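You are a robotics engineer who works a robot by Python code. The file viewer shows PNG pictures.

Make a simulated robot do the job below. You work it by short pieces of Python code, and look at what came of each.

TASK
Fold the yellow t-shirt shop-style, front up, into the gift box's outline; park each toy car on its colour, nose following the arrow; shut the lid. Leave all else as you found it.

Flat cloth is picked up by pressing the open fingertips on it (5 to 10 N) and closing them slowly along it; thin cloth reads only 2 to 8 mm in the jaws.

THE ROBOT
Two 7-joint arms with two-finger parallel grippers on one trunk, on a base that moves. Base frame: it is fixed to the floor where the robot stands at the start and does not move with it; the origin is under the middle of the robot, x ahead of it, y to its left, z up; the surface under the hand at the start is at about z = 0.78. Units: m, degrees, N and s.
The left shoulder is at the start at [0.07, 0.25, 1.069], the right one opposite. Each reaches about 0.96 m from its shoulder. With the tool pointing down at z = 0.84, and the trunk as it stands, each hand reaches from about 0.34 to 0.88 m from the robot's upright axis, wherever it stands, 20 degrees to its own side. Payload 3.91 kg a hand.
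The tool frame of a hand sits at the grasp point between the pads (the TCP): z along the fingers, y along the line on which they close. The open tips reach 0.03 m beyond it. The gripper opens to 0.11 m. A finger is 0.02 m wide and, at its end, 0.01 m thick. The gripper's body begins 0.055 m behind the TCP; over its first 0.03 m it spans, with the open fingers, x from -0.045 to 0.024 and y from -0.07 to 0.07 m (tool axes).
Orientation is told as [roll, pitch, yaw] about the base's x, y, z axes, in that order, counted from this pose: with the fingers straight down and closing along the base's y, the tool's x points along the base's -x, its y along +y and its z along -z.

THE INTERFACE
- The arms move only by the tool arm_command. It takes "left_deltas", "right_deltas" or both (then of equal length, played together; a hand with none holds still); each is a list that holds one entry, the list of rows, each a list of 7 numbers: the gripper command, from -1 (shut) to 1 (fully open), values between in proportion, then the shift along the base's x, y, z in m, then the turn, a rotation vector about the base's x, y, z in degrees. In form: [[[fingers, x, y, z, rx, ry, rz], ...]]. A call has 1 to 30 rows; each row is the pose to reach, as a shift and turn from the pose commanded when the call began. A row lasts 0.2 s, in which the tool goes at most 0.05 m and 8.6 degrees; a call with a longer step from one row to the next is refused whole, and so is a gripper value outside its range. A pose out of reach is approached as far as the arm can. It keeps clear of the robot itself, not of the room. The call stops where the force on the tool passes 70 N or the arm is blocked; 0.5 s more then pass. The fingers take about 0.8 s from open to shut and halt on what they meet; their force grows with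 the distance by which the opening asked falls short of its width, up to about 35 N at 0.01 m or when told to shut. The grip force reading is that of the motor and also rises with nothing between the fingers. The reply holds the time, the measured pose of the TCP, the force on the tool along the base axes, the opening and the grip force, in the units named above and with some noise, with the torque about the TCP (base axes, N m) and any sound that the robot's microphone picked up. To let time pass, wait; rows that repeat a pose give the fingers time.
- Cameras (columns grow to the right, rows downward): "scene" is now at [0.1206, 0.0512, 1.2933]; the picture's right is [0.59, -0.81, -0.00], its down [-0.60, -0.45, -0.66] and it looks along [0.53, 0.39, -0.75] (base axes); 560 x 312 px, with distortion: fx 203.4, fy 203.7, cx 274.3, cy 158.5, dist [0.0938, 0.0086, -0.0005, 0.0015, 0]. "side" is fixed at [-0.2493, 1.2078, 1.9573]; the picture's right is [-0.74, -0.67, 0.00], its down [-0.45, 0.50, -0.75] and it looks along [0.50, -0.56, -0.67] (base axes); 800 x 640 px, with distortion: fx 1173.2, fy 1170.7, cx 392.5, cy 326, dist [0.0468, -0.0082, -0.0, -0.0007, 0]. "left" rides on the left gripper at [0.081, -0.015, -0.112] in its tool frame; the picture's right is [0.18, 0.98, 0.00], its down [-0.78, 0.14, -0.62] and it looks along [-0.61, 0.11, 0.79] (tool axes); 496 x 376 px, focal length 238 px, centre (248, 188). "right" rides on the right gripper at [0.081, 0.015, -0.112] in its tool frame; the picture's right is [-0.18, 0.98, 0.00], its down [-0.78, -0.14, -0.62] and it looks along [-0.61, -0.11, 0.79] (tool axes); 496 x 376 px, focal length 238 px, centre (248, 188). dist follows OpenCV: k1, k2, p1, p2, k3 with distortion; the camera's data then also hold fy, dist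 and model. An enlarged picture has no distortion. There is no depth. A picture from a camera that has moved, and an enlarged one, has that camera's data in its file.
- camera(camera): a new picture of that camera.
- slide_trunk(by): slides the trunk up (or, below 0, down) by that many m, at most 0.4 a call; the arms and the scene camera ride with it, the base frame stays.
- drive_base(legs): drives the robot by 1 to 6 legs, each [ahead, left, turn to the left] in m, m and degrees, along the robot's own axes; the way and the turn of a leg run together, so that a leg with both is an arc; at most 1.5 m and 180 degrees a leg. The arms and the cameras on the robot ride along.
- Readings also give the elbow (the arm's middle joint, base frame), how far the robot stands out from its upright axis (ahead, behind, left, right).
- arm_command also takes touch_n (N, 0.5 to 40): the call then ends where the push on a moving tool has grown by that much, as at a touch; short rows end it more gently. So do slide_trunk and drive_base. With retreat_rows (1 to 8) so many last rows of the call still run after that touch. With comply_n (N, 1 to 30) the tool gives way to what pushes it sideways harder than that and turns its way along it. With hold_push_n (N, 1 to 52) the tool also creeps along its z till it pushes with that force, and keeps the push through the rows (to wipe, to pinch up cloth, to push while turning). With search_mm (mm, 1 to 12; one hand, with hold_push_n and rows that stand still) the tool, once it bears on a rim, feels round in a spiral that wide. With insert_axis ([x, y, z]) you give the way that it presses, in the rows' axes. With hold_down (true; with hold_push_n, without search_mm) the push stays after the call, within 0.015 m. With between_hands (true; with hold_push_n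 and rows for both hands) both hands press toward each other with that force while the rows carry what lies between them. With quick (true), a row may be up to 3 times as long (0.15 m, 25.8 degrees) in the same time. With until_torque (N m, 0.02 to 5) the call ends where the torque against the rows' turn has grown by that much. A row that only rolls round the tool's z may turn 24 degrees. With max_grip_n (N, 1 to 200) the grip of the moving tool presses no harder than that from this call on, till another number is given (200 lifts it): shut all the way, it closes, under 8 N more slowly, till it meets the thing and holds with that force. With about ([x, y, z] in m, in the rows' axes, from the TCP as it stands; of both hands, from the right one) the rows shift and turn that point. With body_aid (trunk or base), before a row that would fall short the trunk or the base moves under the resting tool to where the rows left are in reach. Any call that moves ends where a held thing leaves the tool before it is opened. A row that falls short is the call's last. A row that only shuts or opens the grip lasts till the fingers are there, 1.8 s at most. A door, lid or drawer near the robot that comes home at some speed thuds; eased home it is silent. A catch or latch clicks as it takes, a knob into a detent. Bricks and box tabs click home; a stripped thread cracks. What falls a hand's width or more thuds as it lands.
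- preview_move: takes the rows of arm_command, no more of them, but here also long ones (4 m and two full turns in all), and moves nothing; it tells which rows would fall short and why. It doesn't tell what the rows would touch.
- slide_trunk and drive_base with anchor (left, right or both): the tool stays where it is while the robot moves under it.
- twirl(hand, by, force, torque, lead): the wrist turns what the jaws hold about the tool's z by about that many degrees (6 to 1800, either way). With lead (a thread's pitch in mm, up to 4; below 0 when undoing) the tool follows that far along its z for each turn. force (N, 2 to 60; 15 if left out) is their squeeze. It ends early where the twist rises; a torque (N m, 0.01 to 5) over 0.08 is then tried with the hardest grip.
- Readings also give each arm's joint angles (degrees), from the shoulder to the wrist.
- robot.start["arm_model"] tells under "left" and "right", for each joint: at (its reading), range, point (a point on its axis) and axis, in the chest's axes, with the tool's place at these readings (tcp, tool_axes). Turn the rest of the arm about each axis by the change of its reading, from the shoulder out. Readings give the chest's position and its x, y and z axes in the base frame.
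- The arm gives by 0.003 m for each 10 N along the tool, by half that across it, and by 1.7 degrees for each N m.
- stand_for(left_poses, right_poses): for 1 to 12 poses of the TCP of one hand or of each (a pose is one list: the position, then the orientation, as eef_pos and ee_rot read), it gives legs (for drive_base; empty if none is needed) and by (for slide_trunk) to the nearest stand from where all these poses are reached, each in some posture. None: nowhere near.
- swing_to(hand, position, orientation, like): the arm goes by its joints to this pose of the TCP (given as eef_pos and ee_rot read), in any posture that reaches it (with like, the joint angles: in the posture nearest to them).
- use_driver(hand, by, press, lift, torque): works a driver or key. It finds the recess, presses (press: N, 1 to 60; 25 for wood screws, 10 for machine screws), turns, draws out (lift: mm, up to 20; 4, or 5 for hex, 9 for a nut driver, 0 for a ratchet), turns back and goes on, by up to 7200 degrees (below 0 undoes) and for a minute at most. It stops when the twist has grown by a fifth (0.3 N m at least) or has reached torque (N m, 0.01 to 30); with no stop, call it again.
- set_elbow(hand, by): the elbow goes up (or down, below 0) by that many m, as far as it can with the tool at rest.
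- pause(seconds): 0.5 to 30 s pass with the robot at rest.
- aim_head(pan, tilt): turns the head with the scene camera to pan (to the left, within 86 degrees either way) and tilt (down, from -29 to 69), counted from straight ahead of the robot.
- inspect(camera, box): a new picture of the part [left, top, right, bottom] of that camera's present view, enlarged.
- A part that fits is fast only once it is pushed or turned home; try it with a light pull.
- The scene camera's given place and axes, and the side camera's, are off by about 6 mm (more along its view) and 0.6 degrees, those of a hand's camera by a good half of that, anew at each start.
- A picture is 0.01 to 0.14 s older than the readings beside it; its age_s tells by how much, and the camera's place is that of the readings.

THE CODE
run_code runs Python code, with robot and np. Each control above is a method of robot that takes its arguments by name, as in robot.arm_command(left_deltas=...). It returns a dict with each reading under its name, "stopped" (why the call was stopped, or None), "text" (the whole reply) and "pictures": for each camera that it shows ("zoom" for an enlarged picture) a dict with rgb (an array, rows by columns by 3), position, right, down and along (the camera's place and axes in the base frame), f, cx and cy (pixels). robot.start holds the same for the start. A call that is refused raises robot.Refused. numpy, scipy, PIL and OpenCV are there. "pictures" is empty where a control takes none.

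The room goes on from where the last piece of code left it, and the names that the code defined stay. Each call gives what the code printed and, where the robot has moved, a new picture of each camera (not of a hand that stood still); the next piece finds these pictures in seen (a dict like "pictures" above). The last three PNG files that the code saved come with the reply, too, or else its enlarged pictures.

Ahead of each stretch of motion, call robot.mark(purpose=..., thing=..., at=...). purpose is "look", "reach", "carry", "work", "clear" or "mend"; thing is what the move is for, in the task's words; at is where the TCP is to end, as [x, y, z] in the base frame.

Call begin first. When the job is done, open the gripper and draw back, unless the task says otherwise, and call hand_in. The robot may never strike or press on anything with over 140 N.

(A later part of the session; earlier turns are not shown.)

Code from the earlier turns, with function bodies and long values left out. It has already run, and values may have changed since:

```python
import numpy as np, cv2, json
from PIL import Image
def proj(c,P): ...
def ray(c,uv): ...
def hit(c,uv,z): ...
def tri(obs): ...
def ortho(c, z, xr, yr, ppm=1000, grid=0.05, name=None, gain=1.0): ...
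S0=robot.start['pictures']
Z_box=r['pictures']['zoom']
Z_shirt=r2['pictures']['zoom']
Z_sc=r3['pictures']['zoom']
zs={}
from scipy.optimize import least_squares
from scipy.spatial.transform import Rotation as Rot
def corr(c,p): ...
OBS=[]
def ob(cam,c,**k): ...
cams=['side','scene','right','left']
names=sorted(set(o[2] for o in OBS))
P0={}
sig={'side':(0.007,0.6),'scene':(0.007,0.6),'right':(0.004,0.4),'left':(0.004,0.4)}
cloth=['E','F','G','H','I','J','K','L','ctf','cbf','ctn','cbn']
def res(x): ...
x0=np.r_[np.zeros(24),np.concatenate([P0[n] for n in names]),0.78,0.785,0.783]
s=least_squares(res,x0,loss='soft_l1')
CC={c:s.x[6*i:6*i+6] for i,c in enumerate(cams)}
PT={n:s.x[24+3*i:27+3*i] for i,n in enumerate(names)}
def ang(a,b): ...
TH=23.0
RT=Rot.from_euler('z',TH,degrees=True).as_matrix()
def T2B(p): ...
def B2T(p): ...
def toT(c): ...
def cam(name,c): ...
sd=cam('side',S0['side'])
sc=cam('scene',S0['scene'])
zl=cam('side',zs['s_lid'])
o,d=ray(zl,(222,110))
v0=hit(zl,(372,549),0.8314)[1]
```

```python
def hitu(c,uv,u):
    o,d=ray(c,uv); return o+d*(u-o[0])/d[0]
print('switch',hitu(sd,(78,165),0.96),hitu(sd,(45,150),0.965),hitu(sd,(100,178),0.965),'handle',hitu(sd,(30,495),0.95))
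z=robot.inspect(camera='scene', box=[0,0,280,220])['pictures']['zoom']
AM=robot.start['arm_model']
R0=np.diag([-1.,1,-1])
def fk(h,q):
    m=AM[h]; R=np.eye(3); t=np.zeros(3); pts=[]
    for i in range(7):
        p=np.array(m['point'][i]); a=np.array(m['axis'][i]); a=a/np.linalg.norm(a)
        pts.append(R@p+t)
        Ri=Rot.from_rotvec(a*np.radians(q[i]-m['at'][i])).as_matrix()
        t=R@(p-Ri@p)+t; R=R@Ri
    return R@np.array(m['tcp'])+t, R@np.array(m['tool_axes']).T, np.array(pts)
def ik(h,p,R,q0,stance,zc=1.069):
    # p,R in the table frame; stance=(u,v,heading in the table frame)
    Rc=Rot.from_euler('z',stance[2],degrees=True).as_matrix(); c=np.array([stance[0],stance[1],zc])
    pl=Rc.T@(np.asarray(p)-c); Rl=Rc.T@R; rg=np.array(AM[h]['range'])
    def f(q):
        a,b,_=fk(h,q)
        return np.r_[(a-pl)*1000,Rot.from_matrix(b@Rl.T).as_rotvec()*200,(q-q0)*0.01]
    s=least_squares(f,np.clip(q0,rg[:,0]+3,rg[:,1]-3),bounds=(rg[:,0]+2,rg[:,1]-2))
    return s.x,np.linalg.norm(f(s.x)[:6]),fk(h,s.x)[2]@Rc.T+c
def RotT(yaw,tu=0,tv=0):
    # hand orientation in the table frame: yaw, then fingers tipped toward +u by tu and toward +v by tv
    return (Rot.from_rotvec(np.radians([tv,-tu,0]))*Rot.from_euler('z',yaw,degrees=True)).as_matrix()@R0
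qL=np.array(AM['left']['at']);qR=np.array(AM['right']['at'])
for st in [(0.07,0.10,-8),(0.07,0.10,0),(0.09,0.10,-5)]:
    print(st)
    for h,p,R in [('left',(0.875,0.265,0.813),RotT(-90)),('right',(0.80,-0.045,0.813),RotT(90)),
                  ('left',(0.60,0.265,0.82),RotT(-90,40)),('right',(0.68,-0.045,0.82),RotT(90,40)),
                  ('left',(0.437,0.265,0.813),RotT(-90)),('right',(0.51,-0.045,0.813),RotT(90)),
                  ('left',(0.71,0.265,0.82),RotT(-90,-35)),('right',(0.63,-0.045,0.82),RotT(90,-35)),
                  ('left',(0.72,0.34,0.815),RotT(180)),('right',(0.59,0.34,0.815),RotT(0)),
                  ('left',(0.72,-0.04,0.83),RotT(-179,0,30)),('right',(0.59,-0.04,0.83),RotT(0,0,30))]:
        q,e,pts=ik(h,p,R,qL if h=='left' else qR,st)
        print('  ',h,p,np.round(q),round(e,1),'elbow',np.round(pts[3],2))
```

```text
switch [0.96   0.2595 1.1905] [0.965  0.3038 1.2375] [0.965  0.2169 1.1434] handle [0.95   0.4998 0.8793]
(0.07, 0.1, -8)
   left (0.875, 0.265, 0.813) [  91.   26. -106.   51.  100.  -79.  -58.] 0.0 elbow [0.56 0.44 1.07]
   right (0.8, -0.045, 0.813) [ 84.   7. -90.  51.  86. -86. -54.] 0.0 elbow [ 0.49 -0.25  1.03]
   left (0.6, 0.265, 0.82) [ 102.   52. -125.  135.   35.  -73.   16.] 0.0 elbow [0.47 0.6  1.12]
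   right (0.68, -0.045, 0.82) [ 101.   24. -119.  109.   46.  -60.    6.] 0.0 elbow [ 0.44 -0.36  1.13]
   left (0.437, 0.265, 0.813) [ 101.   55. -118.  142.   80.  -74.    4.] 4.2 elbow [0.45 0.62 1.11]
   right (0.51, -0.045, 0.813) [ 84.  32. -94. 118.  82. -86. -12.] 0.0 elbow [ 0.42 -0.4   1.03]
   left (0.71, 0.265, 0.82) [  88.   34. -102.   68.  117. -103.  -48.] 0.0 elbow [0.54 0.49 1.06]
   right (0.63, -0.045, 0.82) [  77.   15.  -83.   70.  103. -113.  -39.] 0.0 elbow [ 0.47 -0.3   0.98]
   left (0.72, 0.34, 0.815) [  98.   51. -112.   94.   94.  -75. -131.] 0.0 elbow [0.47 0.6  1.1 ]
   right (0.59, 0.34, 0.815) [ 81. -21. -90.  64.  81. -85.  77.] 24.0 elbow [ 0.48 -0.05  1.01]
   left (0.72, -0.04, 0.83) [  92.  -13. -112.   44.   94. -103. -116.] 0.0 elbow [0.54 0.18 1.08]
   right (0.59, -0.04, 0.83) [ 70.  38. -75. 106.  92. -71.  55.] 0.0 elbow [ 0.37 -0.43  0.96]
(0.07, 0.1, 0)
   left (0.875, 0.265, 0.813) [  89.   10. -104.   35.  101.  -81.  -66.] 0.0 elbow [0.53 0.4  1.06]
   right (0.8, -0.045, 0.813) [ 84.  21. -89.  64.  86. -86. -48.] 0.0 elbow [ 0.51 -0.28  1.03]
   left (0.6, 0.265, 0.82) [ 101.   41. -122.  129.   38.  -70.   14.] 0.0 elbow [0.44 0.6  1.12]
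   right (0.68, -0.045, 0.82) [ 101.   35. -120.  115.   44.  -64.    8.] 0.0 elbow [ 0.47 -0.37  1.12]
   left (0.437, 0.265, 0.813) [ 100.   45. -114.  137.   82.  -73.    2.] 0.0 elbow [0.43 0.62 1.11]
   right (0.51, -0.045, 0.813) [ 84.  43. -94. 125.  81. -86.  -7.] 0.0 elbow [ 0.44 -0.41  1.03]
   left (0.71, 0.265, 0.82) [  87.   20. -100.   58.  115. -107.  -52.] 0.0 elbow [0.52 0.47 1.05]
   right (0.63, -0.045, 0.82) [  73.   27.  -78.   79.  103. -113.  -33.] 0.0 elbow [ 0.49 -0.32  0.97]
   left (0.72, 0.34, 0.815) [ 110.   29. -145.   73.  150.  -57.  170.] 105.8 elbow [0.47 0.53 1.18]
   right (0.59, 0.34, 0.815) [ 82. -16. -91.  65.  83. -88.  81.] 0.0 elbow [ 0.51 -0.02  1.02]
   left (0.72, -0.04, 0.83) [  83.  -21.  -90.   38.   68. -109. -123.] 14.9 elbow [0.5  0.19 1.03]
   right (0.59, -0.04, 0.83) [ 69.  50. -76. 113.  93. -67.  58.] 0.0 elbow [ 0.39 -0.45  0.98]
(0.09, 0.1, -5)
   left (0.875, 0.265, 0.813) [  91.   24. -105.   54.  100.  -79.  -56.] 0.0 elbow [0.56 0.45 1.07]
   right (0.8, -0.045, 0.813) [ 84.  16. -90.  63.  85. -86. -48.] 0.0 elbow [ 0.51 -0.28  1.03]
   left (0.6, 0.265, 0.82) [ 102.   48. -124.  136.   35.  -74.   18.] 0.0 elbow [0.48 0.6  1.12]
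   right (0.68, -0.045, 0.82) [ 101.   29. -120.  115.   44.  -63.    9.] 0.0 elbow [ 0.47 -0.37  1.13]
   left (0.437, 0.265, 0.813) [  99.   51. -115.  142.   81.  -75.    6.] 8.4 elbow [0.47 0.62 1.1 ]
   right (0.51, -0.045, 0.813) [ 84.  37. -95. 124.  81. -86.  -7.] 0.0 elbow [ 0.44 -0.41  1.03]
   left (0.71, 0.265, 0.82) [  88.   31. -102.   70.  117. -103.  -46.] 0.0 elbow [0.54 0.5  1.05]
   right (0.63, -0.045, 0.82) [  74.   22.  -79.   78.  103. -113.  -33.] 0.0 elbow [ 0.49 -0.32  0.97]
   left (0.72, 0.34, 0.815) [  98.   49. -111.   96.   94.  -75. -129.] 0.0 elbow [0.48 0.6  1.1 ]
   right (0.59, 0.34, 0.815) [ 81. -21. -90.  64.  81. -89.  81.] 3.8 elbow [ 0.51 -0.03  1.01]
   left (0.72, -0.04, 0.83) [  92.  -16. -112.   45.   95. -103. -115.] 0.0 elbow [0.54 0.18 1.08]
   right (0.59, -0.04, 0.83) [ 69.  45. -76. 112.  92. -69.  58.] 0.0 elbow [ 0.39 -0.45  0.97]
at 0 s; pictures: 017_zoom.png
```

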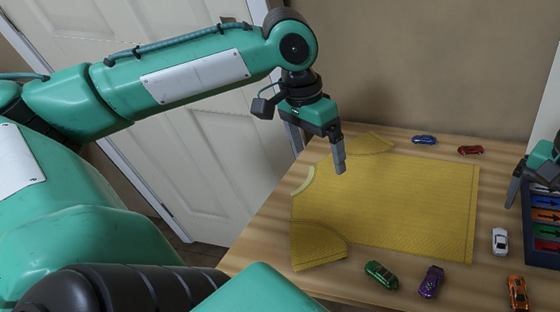

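```python
zz=cam('scene',z); print('door bottom',hit(zz,(180,238),0.0),hit(zz,(228,248),0.0))
from scipy.interpolate import PchipInterpolator
last=robot.start
def upd(r):
    global last; last=r; return r
def pose(h,r=None):
    r=r or last
    return B2T(r[h+'_eef_pos']), RT.T@Rot.from_euler('xyz',r[h+'_ee_rot'],degrees=True).as_matrix()@R0
def stance(r=None):
    x,y,hd=(r or last)['robot x, y, heading']; p=B2T([x,y,0]); return p[0],p[1],hd-TH
def show(r=None):
    r=r or last
    print('t',r['time_s'],'stopped:',r['stopped'],'stance',np.round(stance(r),3),'chest z',r['chest position'][2])
    for h in('left','right'):
        p,R=pose(h,r)
        print(' ',h,'tcp',p,'z',np.round(R[:,2],2),'y',np.round(R[:,1],2),'F',np.round(B2T(r[h+'_contact_force']),1),'gap',r[h+'_finger_gap'],'grip',r[h+'_gripper_force'],'q',r[h+'_joint angles'])
    for l in r['text'].split('\n'):
        if not any(l.startswith(k) for k in('time_s','left_','right_','trunk','robot x','stands','chest','head')): print('  |',l)
GAP={'left':0.11,'right':0.11}
def mkrows(h,seq):
    p0,Rr=pose(h)
    return [[[float(np.clip(g/0.055-1,-1,1))]+list(map(float,T2B(np.asarray(p)-p0)))+list(map(float,T2B(Rot.from_matrix(R@Rr.T).as_rotvec(degrees=True)))) for p,R,g in seq]]
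def plan(W,step=0.035,rstep=7.5,ease=True,nmin=2):
    # W: hand -> list of (p,R,gap) waypoints (None keeps the former); returns hand -> rows as poses
    K={}
    for h,ws in W.items():
        p,R=pose(h); k=[(p,R,GAP[h])]
        for w in ws: k.append((np.array(w[0],float) if w[0] is not None else k[-1][0], w[1] if w[1] is not None else k[-1][1], w[2] if w[2] is not None else k[-1][2]))
        K[h]=k
    n=len(next(iter(K.values())))
    d=[max(max(np.linalg.norm(k[i+1][0]-k[i][0])/step,Rot.from_matrix(k[i+1][1]@k[i][1].T).magnitude()*57.3/rstep,abs(k[i+1][2]-k[i][2])/0.025,0.05) for k in K.values()) for i in range(n-1)]
    s=np.r_[0,np.cumsum(d)]
    N=max(nmin,int(np.ceil(s[-1]+(1.6 if ease else 0))))
    w=np.ones(N)
    if ease and N>=5: w[0]=0.5;w[-1]=0.3;w[-2]=0.7
    ts=np.cumsum(w)/w.sum()*s[-1]; ts[-1]=s[-1]
    out={}
    for h,k in K.items():
        P=PchipInterpolator(s,np.array([a[0] for a in k]))(ts); G=np.interp(ts,s,[a[2] for a in k])
        seq=[]
        for t,p,g in zip(ts,P,G):
            i=min(np.searchsorted(s,t,side='right')-1,n-2); f=(t-s[i])/(s[i+1]-s[i])
            seq.append((p,Rot.from_rotvec(f*Rot.from_matrix(k[i+1][1]@k[i][1].T).as_rotvec()).as_matrix()@k[i][1],g))
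        out[h]=seq
    return out
def preview(seqs):
    return robot.preview_move(**{h+'_deltas':mkrows(h,s) for h,s in seqs.items()})['text']
def play(seqs,quiet=False,**kw):
    n=len(next(iter(seqs.values()))); k=int(np.ceil(n/30)); m=int(np.ceil(n/k))
    for i in range(0,n,m):
        r=upd(robot.arm_command(**{h+'_deltas':mkrows(h,s[i:i+m]) for h,s in seqs.items()},**kw))
        for h,s in seqs.items(): GAP[h]=s[i:i+m][-1][2]
        if r['stopped']: break
    if not quiet: show()
    return r
def leg_to(u,v,hd):
    u0,v0,h0=stance(); th=np.radians(hd-h0)
    d=Rot.from_euler('z',-h0,degrees=True).as_matrix()[:2,:2]@np.array([u-u0,v-v0])
    if abs(th)>1e-4:
        d=np.linalg.solve(np.array([[np.sin(th),-(1-np.cos(th))],[1-np.cos(th),np.sin(th)]])/th,d)
    return [float(d[0]),float(d[1]),float(hd-h0)]
def mark(purpose,thing,p): robot.mark(purpose=purpose,thing=thing,at=[float(a) for a in T2B(p)])
lg=leg_to(0.06,0.10,-3); print(lg)
mark('reach','yellow t-shirt',(0.437,0.262,0.815))
upd(robot.drive_base(legs=[lg])); show()
```

```text
door bottom [0.8594 1.4147 0.    ] [0.858  1.1149 0.    ]
[0.037507180750758255, 0.10993325954829264, 20.0]
t 2.1 stopped: None stance [ 0.06   0.103 -3.1  ] chest z 1.0689
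  left tcp [0.5108 0.5529 0.9463] z [-0.  0. -1.] y [0.04 1.   0.  ] F [-0.3 -0.1  0.2] gap 0.11 grip 0.0 q [126.4, 87.9, -115.9, 119.4, 96.2, -98.5, 32.1]
  right tcp [0.6116 0.1266 0.9348] z [ 0.01 -0.01 -1.  ] y [ 0.05  1.   -0.01] F [0.  0.  0.3] gap 0.11 grip 0.0 q [90.9, 10.6, -82.6, 91.6, 90.5, -97.8, 81.3]
at 2 s; pictures: scene, right, left, side
```

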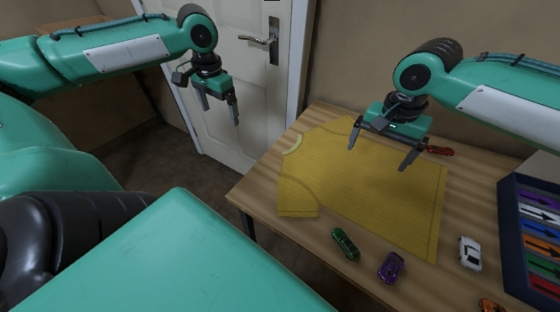

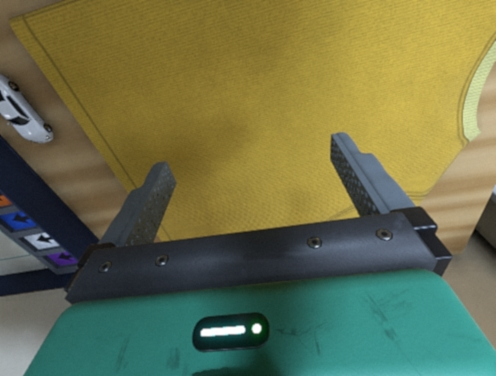

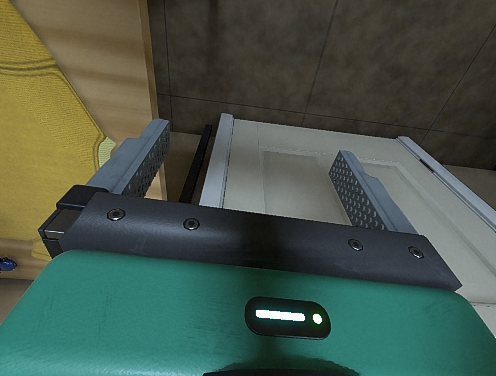

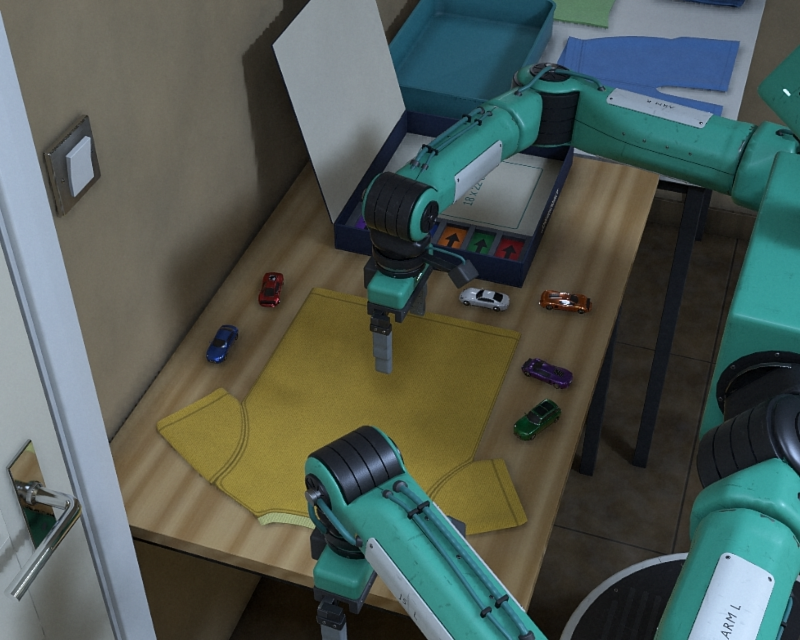

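```python
mark('reach','yellow t-shirt',(0.437,0.262,0.835))
upd(robot.aim_head(pan=0,tilt=48))
sq=plan({'left':[((0.445,0.30,0.885),RotT(-78),0.05),((0.438,0.262,0.838),RotT(-90),0.045)],
         'right':[((0.525,-0.02,0.885),RotT(78),0.045),((0.517,-0.043,0.838),RotT(90),0.04)]})
print(len(sq['left']),preview(sq))
```

```text
15 every row is in reach
at 4 s; pictures: scene, side
```

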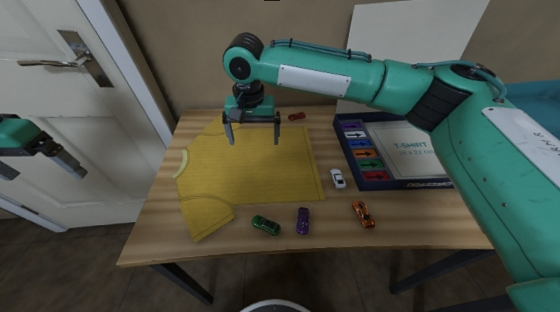

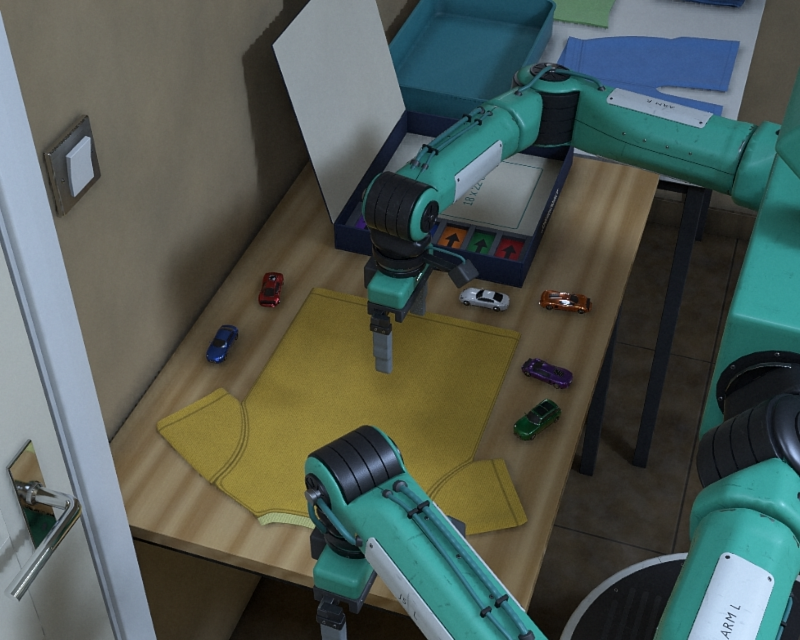

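```python
show()
mark('reach','yellow t-shirt',(0.438,0.262,0.838))
play(sq)
def ov(c,pts,name=None,scale=2,col=(255,0,0),gain=1.3):
    im=np.clip(cv2.resize(np.ascontiguousarray(c['rgb']),None,fx=scale,fy=scale,interpolation=cv2.INTER_CUBIC).astype(float)*gain,0,255).astype(np.uint8)
    for p in pts:
        uv=(proj(c,p)+0.5)*scale-0.5
        cv2.drawMarker(im,(int(round(uv[0])),int(round(uv[1]))),col,cv2.MARKER_CROSS,10,1)
    if name: Image.fromarray(im).save(name)
    return im
def pic(name): return cam(name,robot.camera(camera=name)['pictures'][name])
def zoom(name,box): return cam(name,robot.inspect(camera=name,box=[int(b) for b in box])['pictures']['zoom'])
a=ortho(pic('left'),0.784,(0.36,0.56),(0.16,0.36),ppm=2500,grid=0.02)
b=ortho(pic('right'),0.784,(0.42,0.62),(-0.14,0.06),ppm=2500,grid=0.02)
Image.fromarray(np.hstack([a,b])).save('h.png')
```

```text
t 3.5 stopped: None stance [ 0.06   0.103 -3.1  ] chest z 1.0689
  left tcp [0.511  0.5531 0.9461] z [ 0.  0. -1.] y [0.04 1.   0.  ] F [-0.1 -0.2  0.2] gap 0.11 grip 0.1 q [126.5, 88.0, -115.9, 119.4, 96.1, -98.5, 32.0]
  right tcp [0.6116 0.1266 0.9346] z [ 0.01 -0.01 -1.  ] y [ 0.05  1.   -0.01] F [0.1 0.1 0.3] gap 0.11 grip 0.1 q [90.9, 10.7, -82.6, 91.7, 90.5, -97.8, 81.3]
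t 7.7 stopped: None stance [ 0.06   0.103 -3.1  ] chest z 1.0688
  left tcp [0.4371 0.2618 0.8389] z [ 0.  0. -1.] y [1. 0. 0.] F [ 0.1 -0.1  0.2] gap 0.0446 grip 0.0 q [107.5, 47.5, -117.1, 139.7, 86.8, -72.0, 2.8]
  right tcp [ 0.5163 -0.0439  0.8394] z [-0. -0. -1.] y [-1.  0.  0.] F [ 0.1  0.1 -0.1] gap 0.04 grip 0.0 q [80.9, 38.5, -86.0, 121.6, 83.0, -92.4, -10.2]
  | left joints allow a turn about the tool's z of: [170.0, -170.0]
  | right joints allow a turn about the tool's z of: [180.0, -160.0]
at 8 s; pictures: scene, right, left, side, h.png
```

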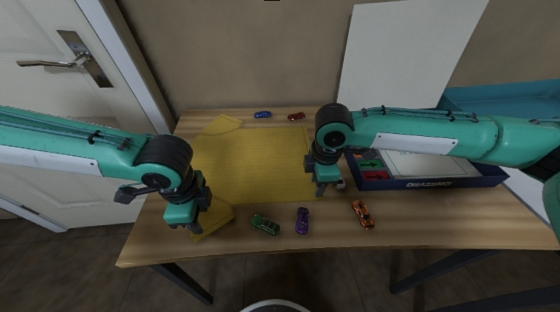

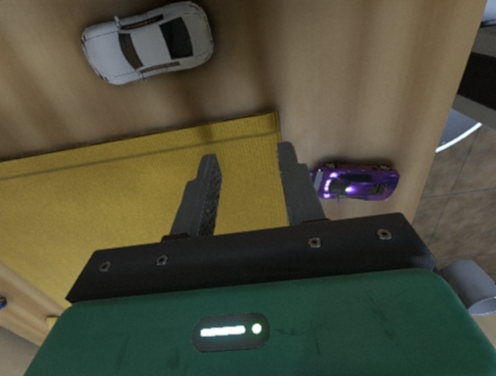

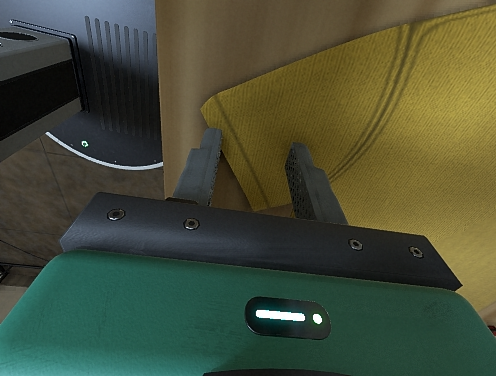

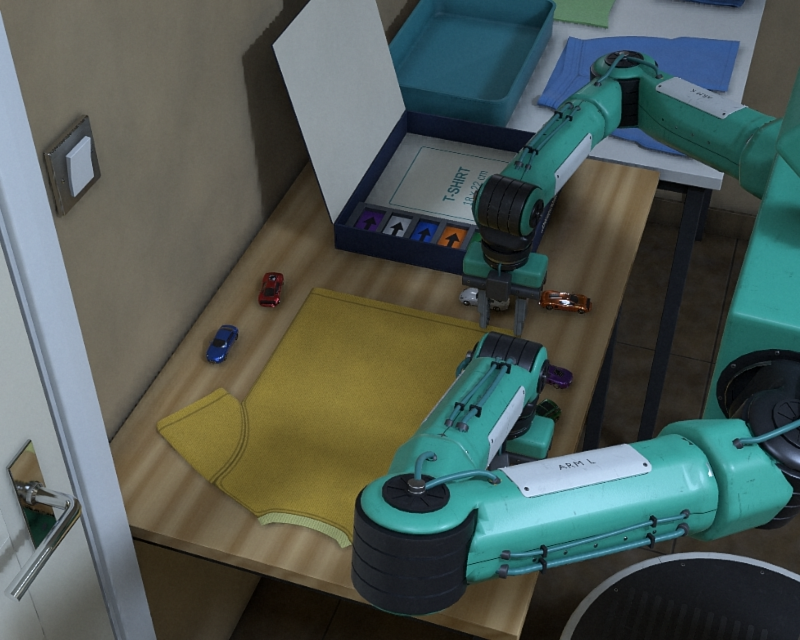

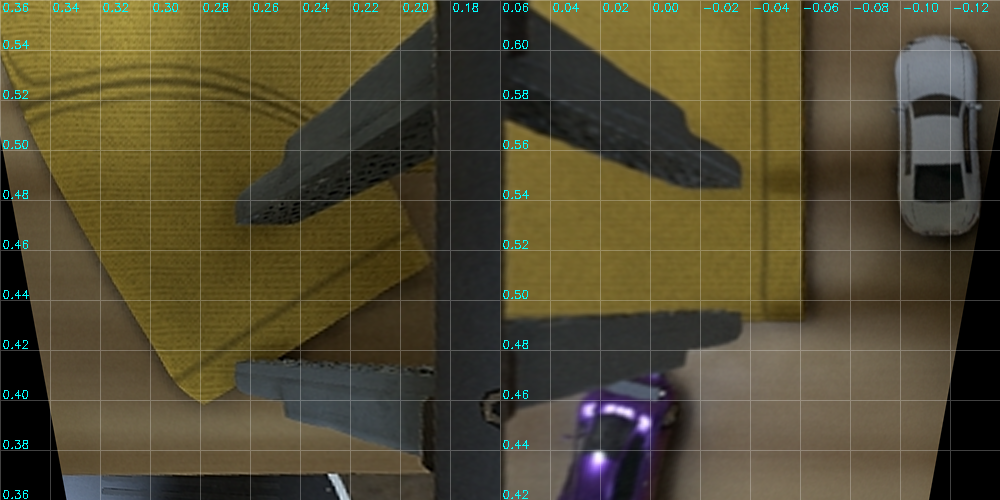

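```python
mark('reach','yellow t-shirt',(0.441,0.268,0.813))
play({'left':[((0.440,0.266,0.828),RotT(-90),0.045),((0.441,0.268,0.820),RotT(-90),0.045),((0.441,0.268,0.815),RotT(-90),0.045),((0.441,0.268,0.810),RotT(-90),0.045)],
      'right':[((0.519,-0.044,0.828),RotT(90),0.04),((0.520,-0.044,0.820),RotT(90),0.04),((0.520,-0.044,0.815),RotT(90),0.04),((0.520,-0.044,0.810),RotT(90),0.04)]},touch_n=3)
def pinch(dirs,force=7,n=10,wait=3,share=1.0):
    # dirs: hand -> unit vector toward the finger that stays put
    seqs={}
    for h,dv in dirs.items():
        p,R=pose(h); g0=GAP[h]; dv=np.array(dv,float)
        gs=[g0]*wait+list(np.linspace(g0,0.0125,n-1)[1:])+[0,0,0]
        seqs[h]=[(p+dv*share*(g0-max(g,0.006))/2,R,g) for g in gs]
    return play(seqs,hold_push_n=force)
mark('work','yellow t-shirt',(0.46,0.268,0.813))
pinch({'left':(1,0,0),'right':(1,0,0)},n=10)
```

```text
t 9.6 stopped: stopped in row 4 (right hand): the force on the tool changed by as much as was asked; the commanded pose now lies on the row's line, as far along as the tool got stance [ 0.06   0.103 -3.1  ] chest z 1.0687
  left tcp [0.4407 0.268  0.8152] z [ 0.  0. -1.] y [1. 0. 0.] F [ 0.  -0.4  0. ] gap 0.0446 grip 0.0 q [104.6, 48.2, -118.9, 138.8, 82.6, -71.0, 2.3]
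  right tcp [ 0.5197 -0.0434  0.8156] z [ 0.01  0.01 -1.  ] y [-1.    0.   -0.01] F [ 0.4 -0.3  1.6] gap 0.04 grip 0.1 q [78.6, 38.6, -87.2, 120.8, 79.6, -90.4, -10.9]
  | left joints allow a turn about the tool's z of: [170.0, -170.0]
  | right joints allow a turn about the tool's z of: [190.0, -160.0]
  | stopped in row 4 (right hand): the force on the tool changed by as much as was asked; the commanded pose now lies on the row's line, as far along as the tool got
t 12.7 stopped: None stance [ 0.06   0.103 -3.1  ] chest z 1.0689
  left tcp [0.4594 0.2676 0.8118] z [-0.01 -0.01 -1.  ] y [ 1.    0.   -0.01] F [-2.1 -0.8  8.1] gap 0.0041 grip 7.4 q [103.8, 48.1, -118.5, 135.4, 83.6, -70.5, -1.0]
  right tcp [ 0.5355 -0.0434  0.8151] z [ 0.01  0.01 -1.  ] y [-1.   -0.   -0.01] F [-1.6  1.4  6.5] gap 0.0032 grip 34.9 q [78.6, 38.0, -86.9, 117.9, 79.9, -90.1, -13.3]
  | left joints allow a turn about the tool's z of: [170.0, -170.0]
  | right joints allow a turn about the tool's z of: [190.0, -160.0]
at 13 s; pictures: scene, right, left, side
```

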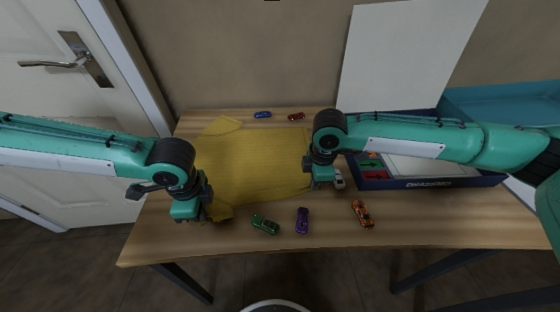

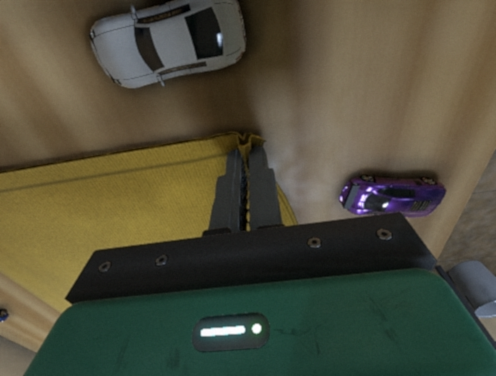

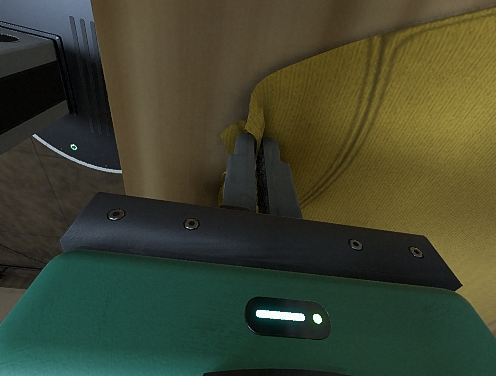

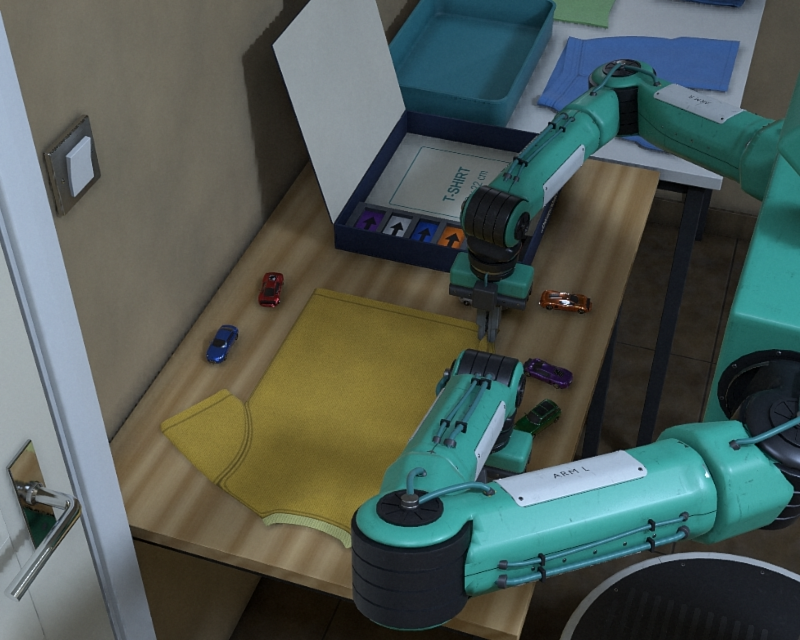

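```python
a=zoom('left',[170,60,340,230]); b=zoom('right',[170,90,340,250])
Image.fromarray(np.hstack([a['rgb'],b['rgb']])).save('h.png')
def top(name,ur=(0.36,0.96),vr=(-0.16,0.46),z=0.784,ppm=1400,grid=0.05,fn=None,gain=1.3):
    c=pic(name)
    uv=proj(c,np.array([[u,v,z] for u in ur for v in vr]))
    H,W=c['rgb'].shape[:2]
    box=[max(0,uv[:,0].min()),max(0,uv[:,1].min()),min(W,uv[:,0].max()),min(H,uv[:,1].max())]
    try: c=zoom(name,box)
    except Exception as e: print(e)
    return ortho(c,z,ur,vr,ppm=ppm,grid=grid,name=fn or 't_%s.png'%name,gain=gain)
top('side');top('scene')
r=robot.camera(camera='left'); print(r['text'])
```

```text
taken
at 13 s; pictures: h.png, t_side.png, t_scene.png
```

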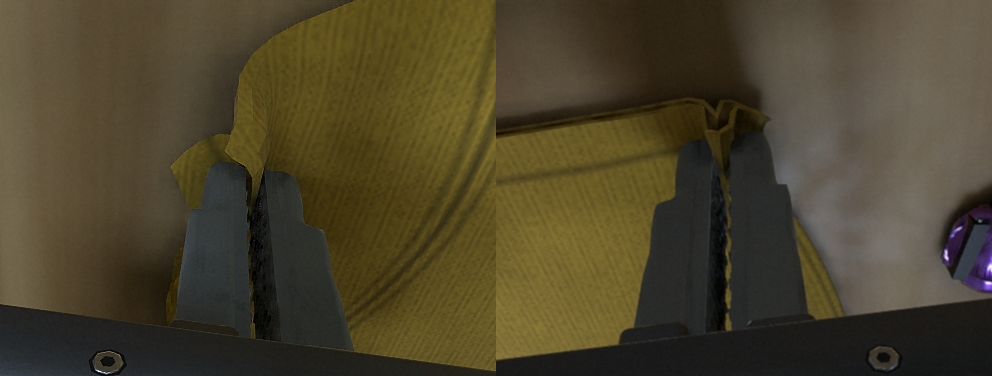

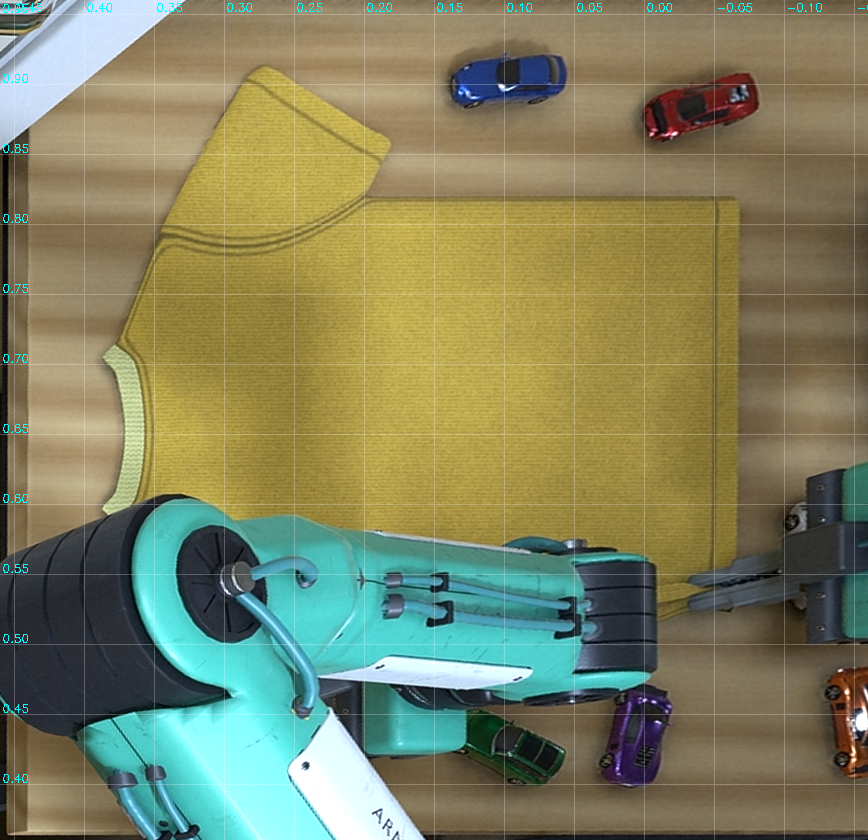

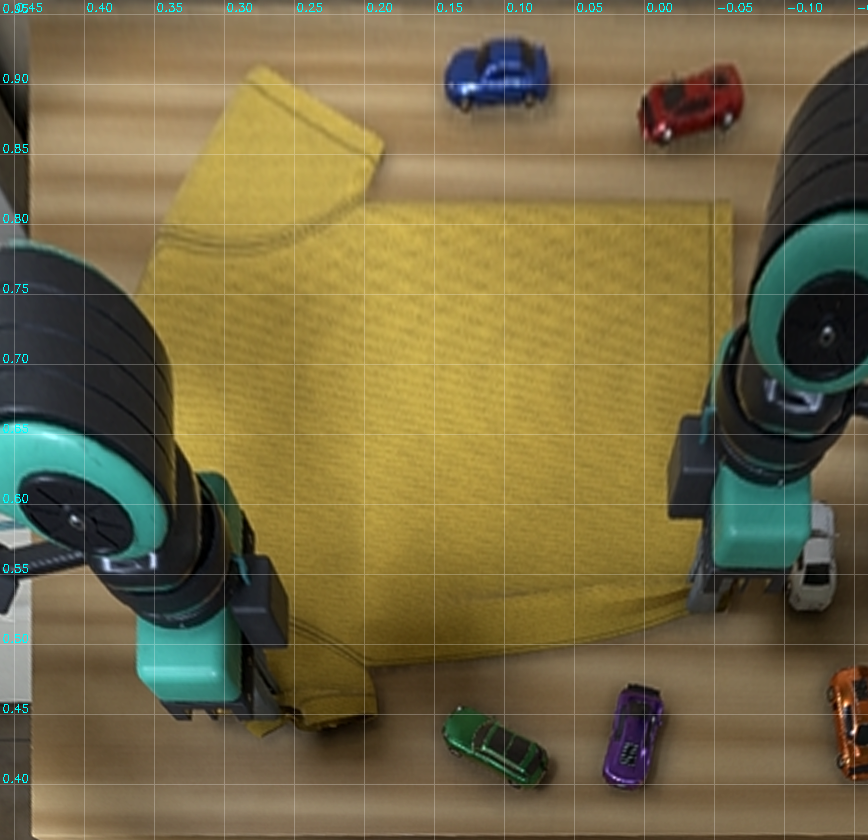

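```python
def tipw(tip,R,g=None): return (np.array(tip,float)-0.03*R[:,2],R,g)
Lp=[(0.462,0.797,0),(0.480,0.835,-4),(0.535,0.872,-12),(0.605,0.865,-21),(0.648,0.830,-28),(0.664,0.803,-32)]
Rp=[(0.536,0.795,0),(0.542,0.808,-4),(0.556,0.820,-12),(0.575,0.819,-21),(0.587,0.811,-28),(0.592,0.804,-32)]
sq=plan({'left':[tipw((u,0.268,z),RotT(-90,t),0) for u,z,t in Lp],'right':[tipw((u,-0.0445,z),RotT(90,t),0) for u,z,t in Rp]},step=0.02,rstep=5)
pv=preview(sq);print(len(sq['left']),pv)
if 'every row' in pv:
    mark('work','yellow t-shirt',sq['left'][-1][0])
    play(sq)
    top('side');top('scene')
```

```text
17 every row is in reach
t 16.7 stopped: None stance [ 0.06   0.103 -3.1  ] chest z 1.0696
  left tcp [0.6805 0.2681 0.826 ] z [-0.52  0.01 -0.85] y [ 0.85 -0.   -0.52] F [-2.2 -1.6  0.8] gap 0.004 grip 6.3 q [95.7, 28.8, -112.4, 73.6, 121.9, -95.8, -47.6]
  right tcp [ 0.6087 -0.0443  0.8272] z [-0.53 -0.01 -0.85] y [-0.85  0.    0.53] F [-0.8  1.7  0.9] gap 0.0032 grip 34.9 q [83.8, 26.2, -92.3, 83.5, 110.8, -103.0, -33.6]
  | left joints allow a turn about the tool's z of: [130.0, -230.0]
  | right joints allow a turn about the tool's z of: [230.0, -140.0]
at 17 s; pictures: scene, right, left, side, t_side.png, t_scene.png
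```

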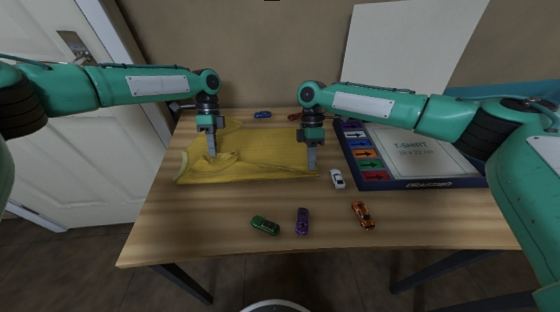

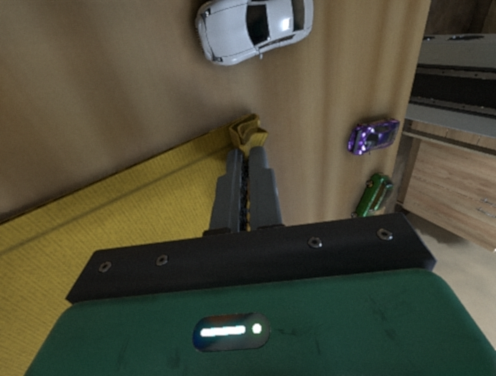

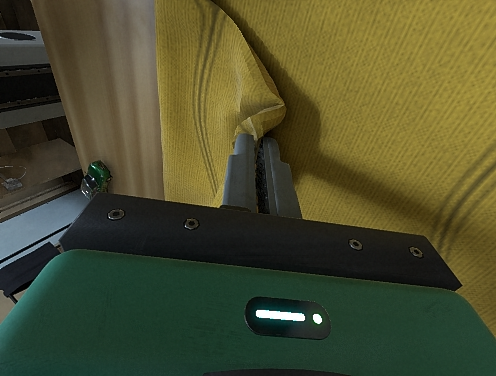

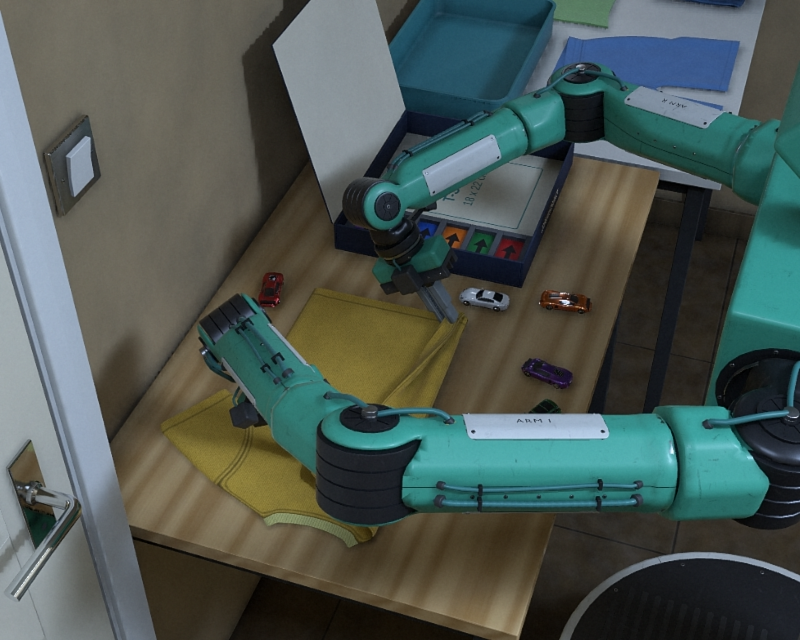

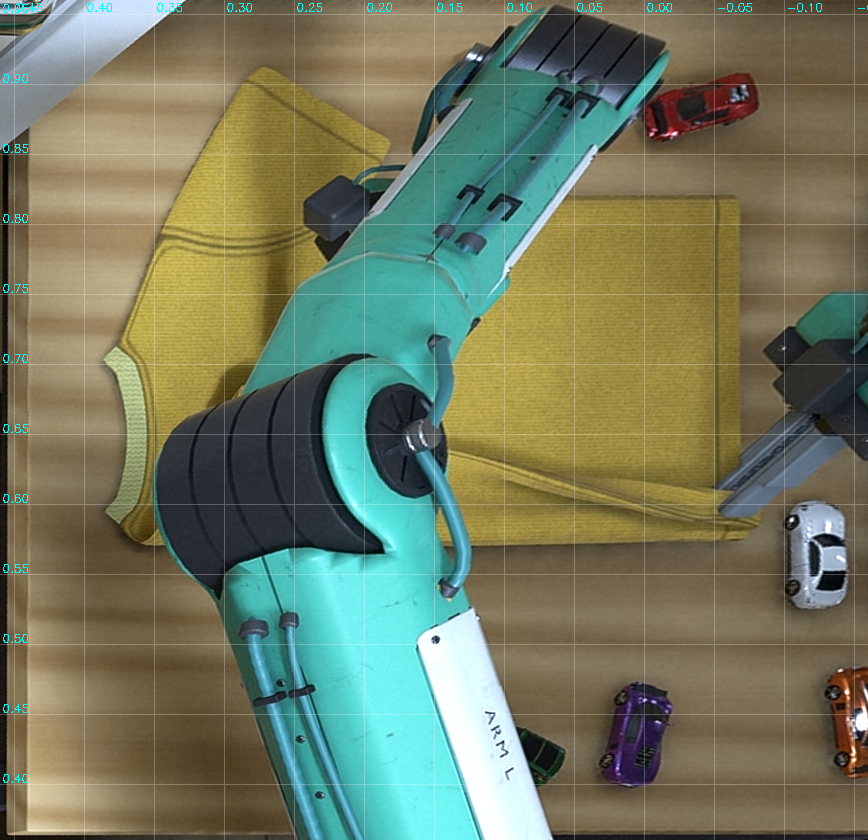

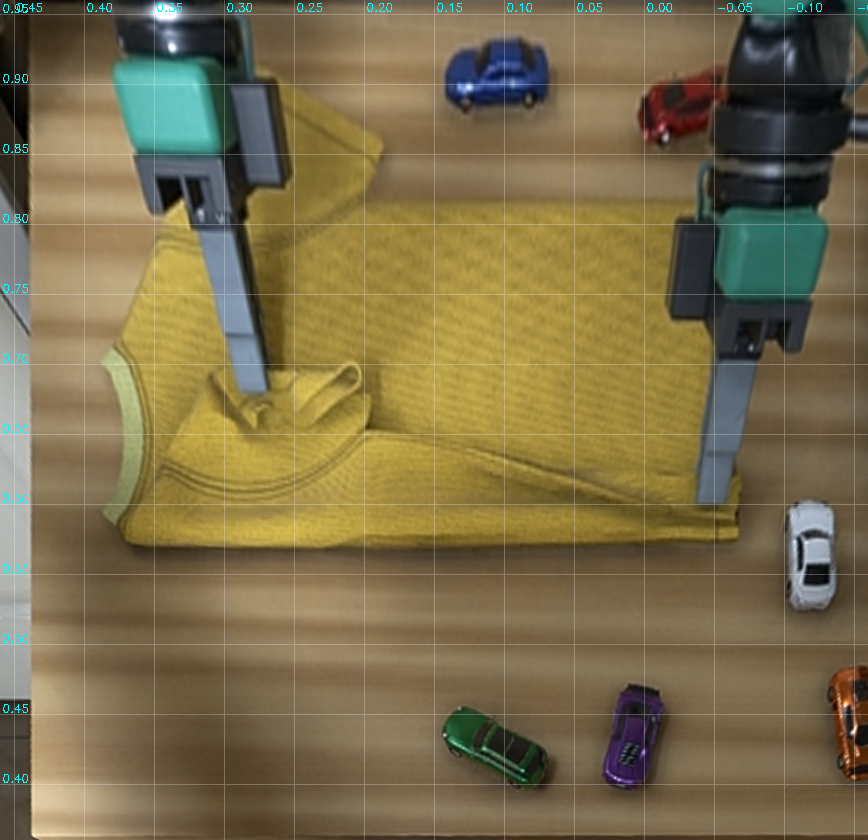

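```python
pl,Rl=pose('left');pr,Rr=pose('right')
sq=plan({'left':[(pl+(0.004,0,0.004),None,0.025),(pl+(0.014,0,0.009),None,0.045),(pl+(0.055,0,0.022),RotT(-90,-26),0.045),(pl+(0.11,0,0.055),RotT(-90,-10),0.04)],
         'right':[(pr+(0.004,0,0.003),None,0.025),(pr+(0.014,0,0.007),None,0.045),(pr+(0.055,0,0.018),RotT(90,-26),0.045),(pr+(0.12,0,0.055),RotT(90,-10),0.035)]},step=0.018,rstep=6)
mark('clear','yellow t-shirt',sq['left'][-1][0])
play(sq)
top('side');top('scene')
```

```text
t 19.3 stopped: None stance [ 0.06   0.103 -3.1  ] chest z 1.0688
  left tcp [0.7911 0.2681 0.8805] z [-0.18 -0.   -0.98] y [ 0.98  0.   -0.18] F [-0.8 -0.8  0.7] gap 0.0419 grip 0.0 q [99.9, 24.7, -109.7, 62.1, 111.6, -88.6, -53.1]
  right tcp [ 0.7293 -0.0445  0.8823] z [-0.18  0.   -0.98] y [-0.98 -0.    0.18] F [-0.4  0.6  0. ] gap 0.0342 grip 0.0 q [90.8, 21.7, -90.8, 71.7, 98.2, -96.3, -42.4]
  | left joints allow a turn about the tool's z of: [120.0, -230.0]
  | right joints allow a turn about the tool's z of: [220.0, -120.0]
at 19 s; pictures: scene, right, left, side, t_side.png, t_scene.png
```

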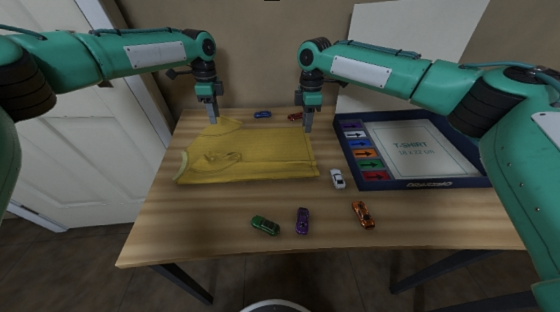

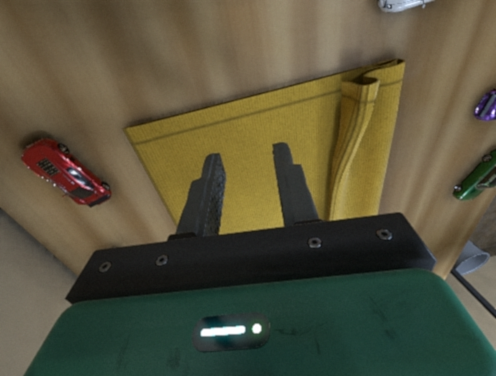

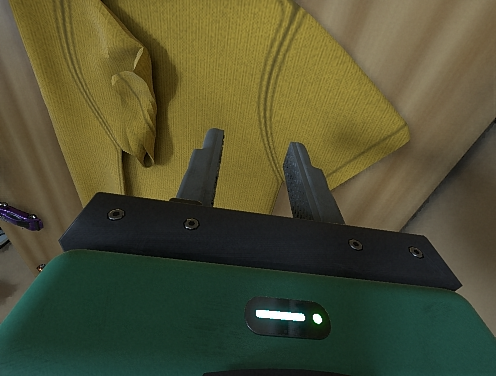

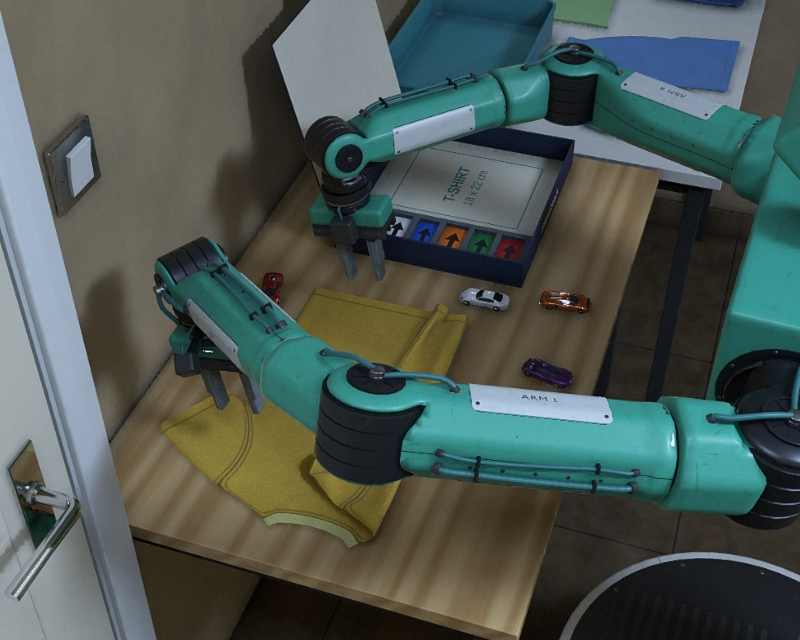

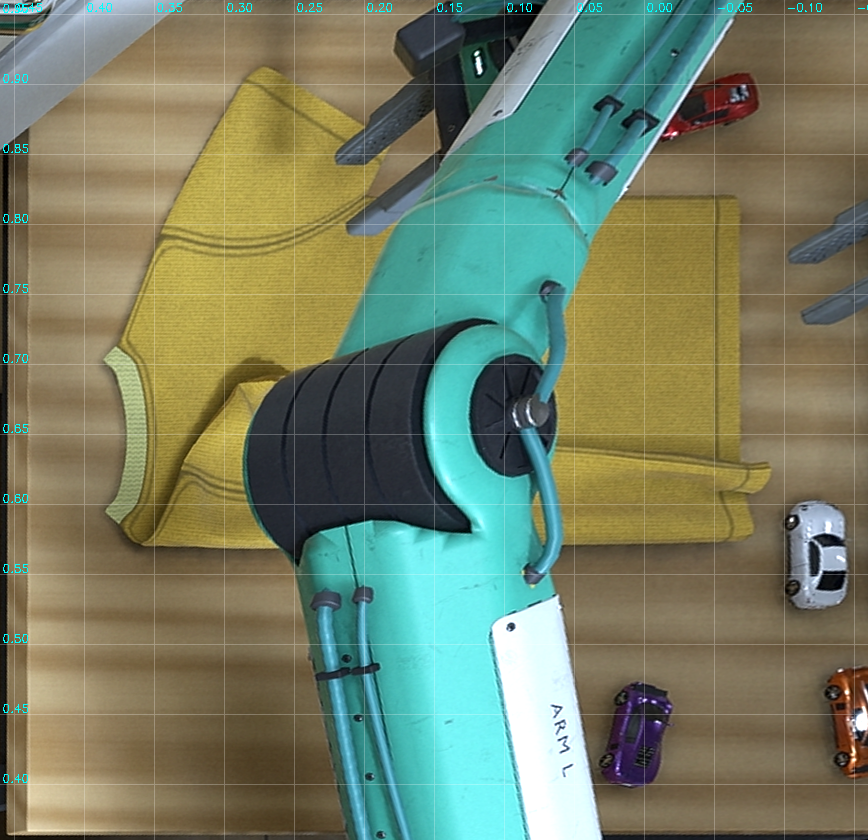

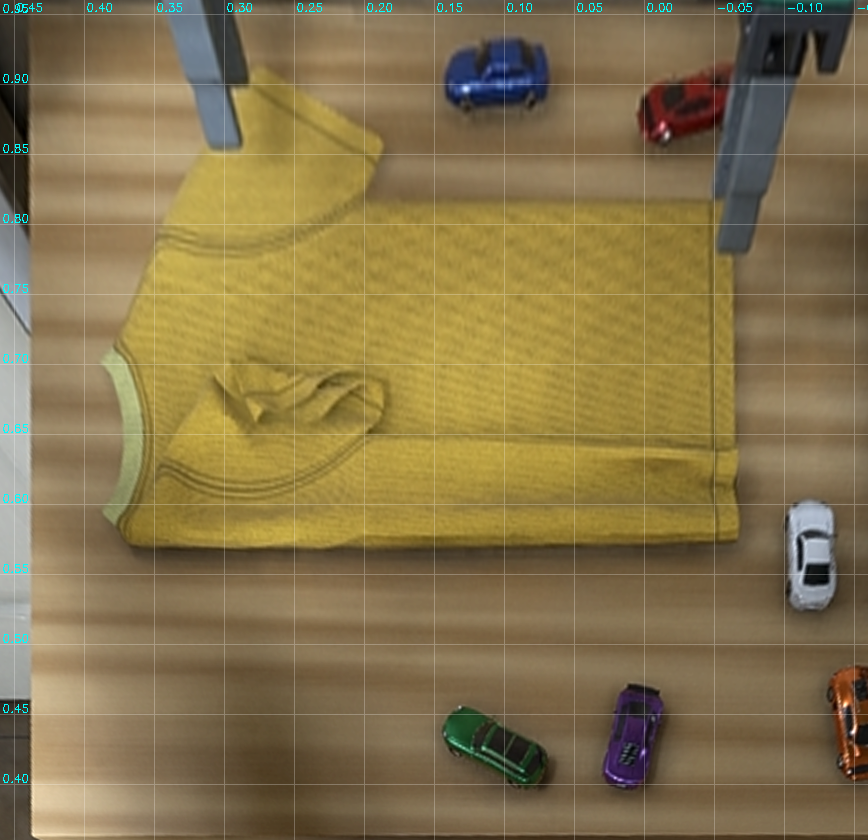

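```python
a=zoom('left',[60,0,260,200]); b=zoom('scene',[170,130,270,190]); c=zoom('right',[300,40,440,160])
```

```text
at 19 s; pictures: 050_zoom.png, 051_zoom.png, 052_zoom.png
```

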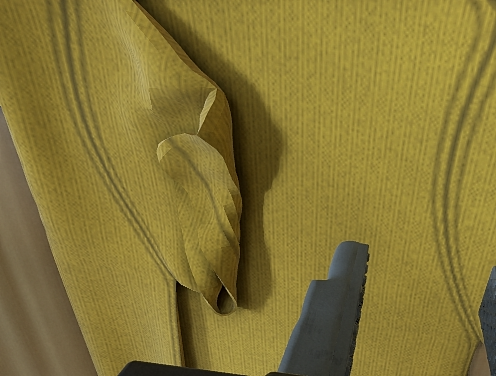

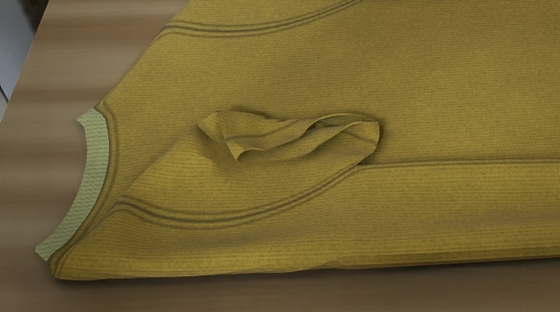

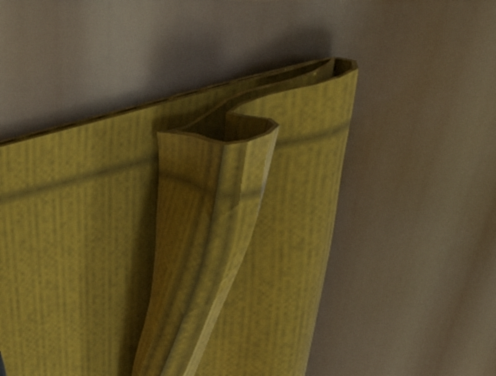

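```python
print(tri([(a,(160,148)),(b,(238,161))]),tri([(a,(213,90)),(b,(198,123))]),tri([(a,(225,313)),(b,(380,140))]))
sq=plan({'left':[tipw((0.70,0.266,0.848),RotT(-90,-10),0.02),tipw((0.625,0.264,0.825),RotT(-90,-10),0.012),tipw((0.618,0.264,0.797),RotT(-90,-10),0.012)],
         'right':[tipw((0.65,-0.046,0.845),RotT(90,-10),0.02),tipw((0.59,-0.047,0.825),RotT(90,-10),0.012),tipw((0.585,-0.047,0.799),RotT(90,-10),0.012)]},step=0.03)
print(preview(sq))
```

```text
(array([0.6498, 0.2739, 0.7914]), [0.0019, 0.0019]) (array([0.6812, 0.3041, 0.7948]), [0.0026, 0.0026]) (array([0.67  , 0.1842, 0.7845]), [0.0005, 0.0005])
every row is in reach
at 19 s; pictures: scene, side
```

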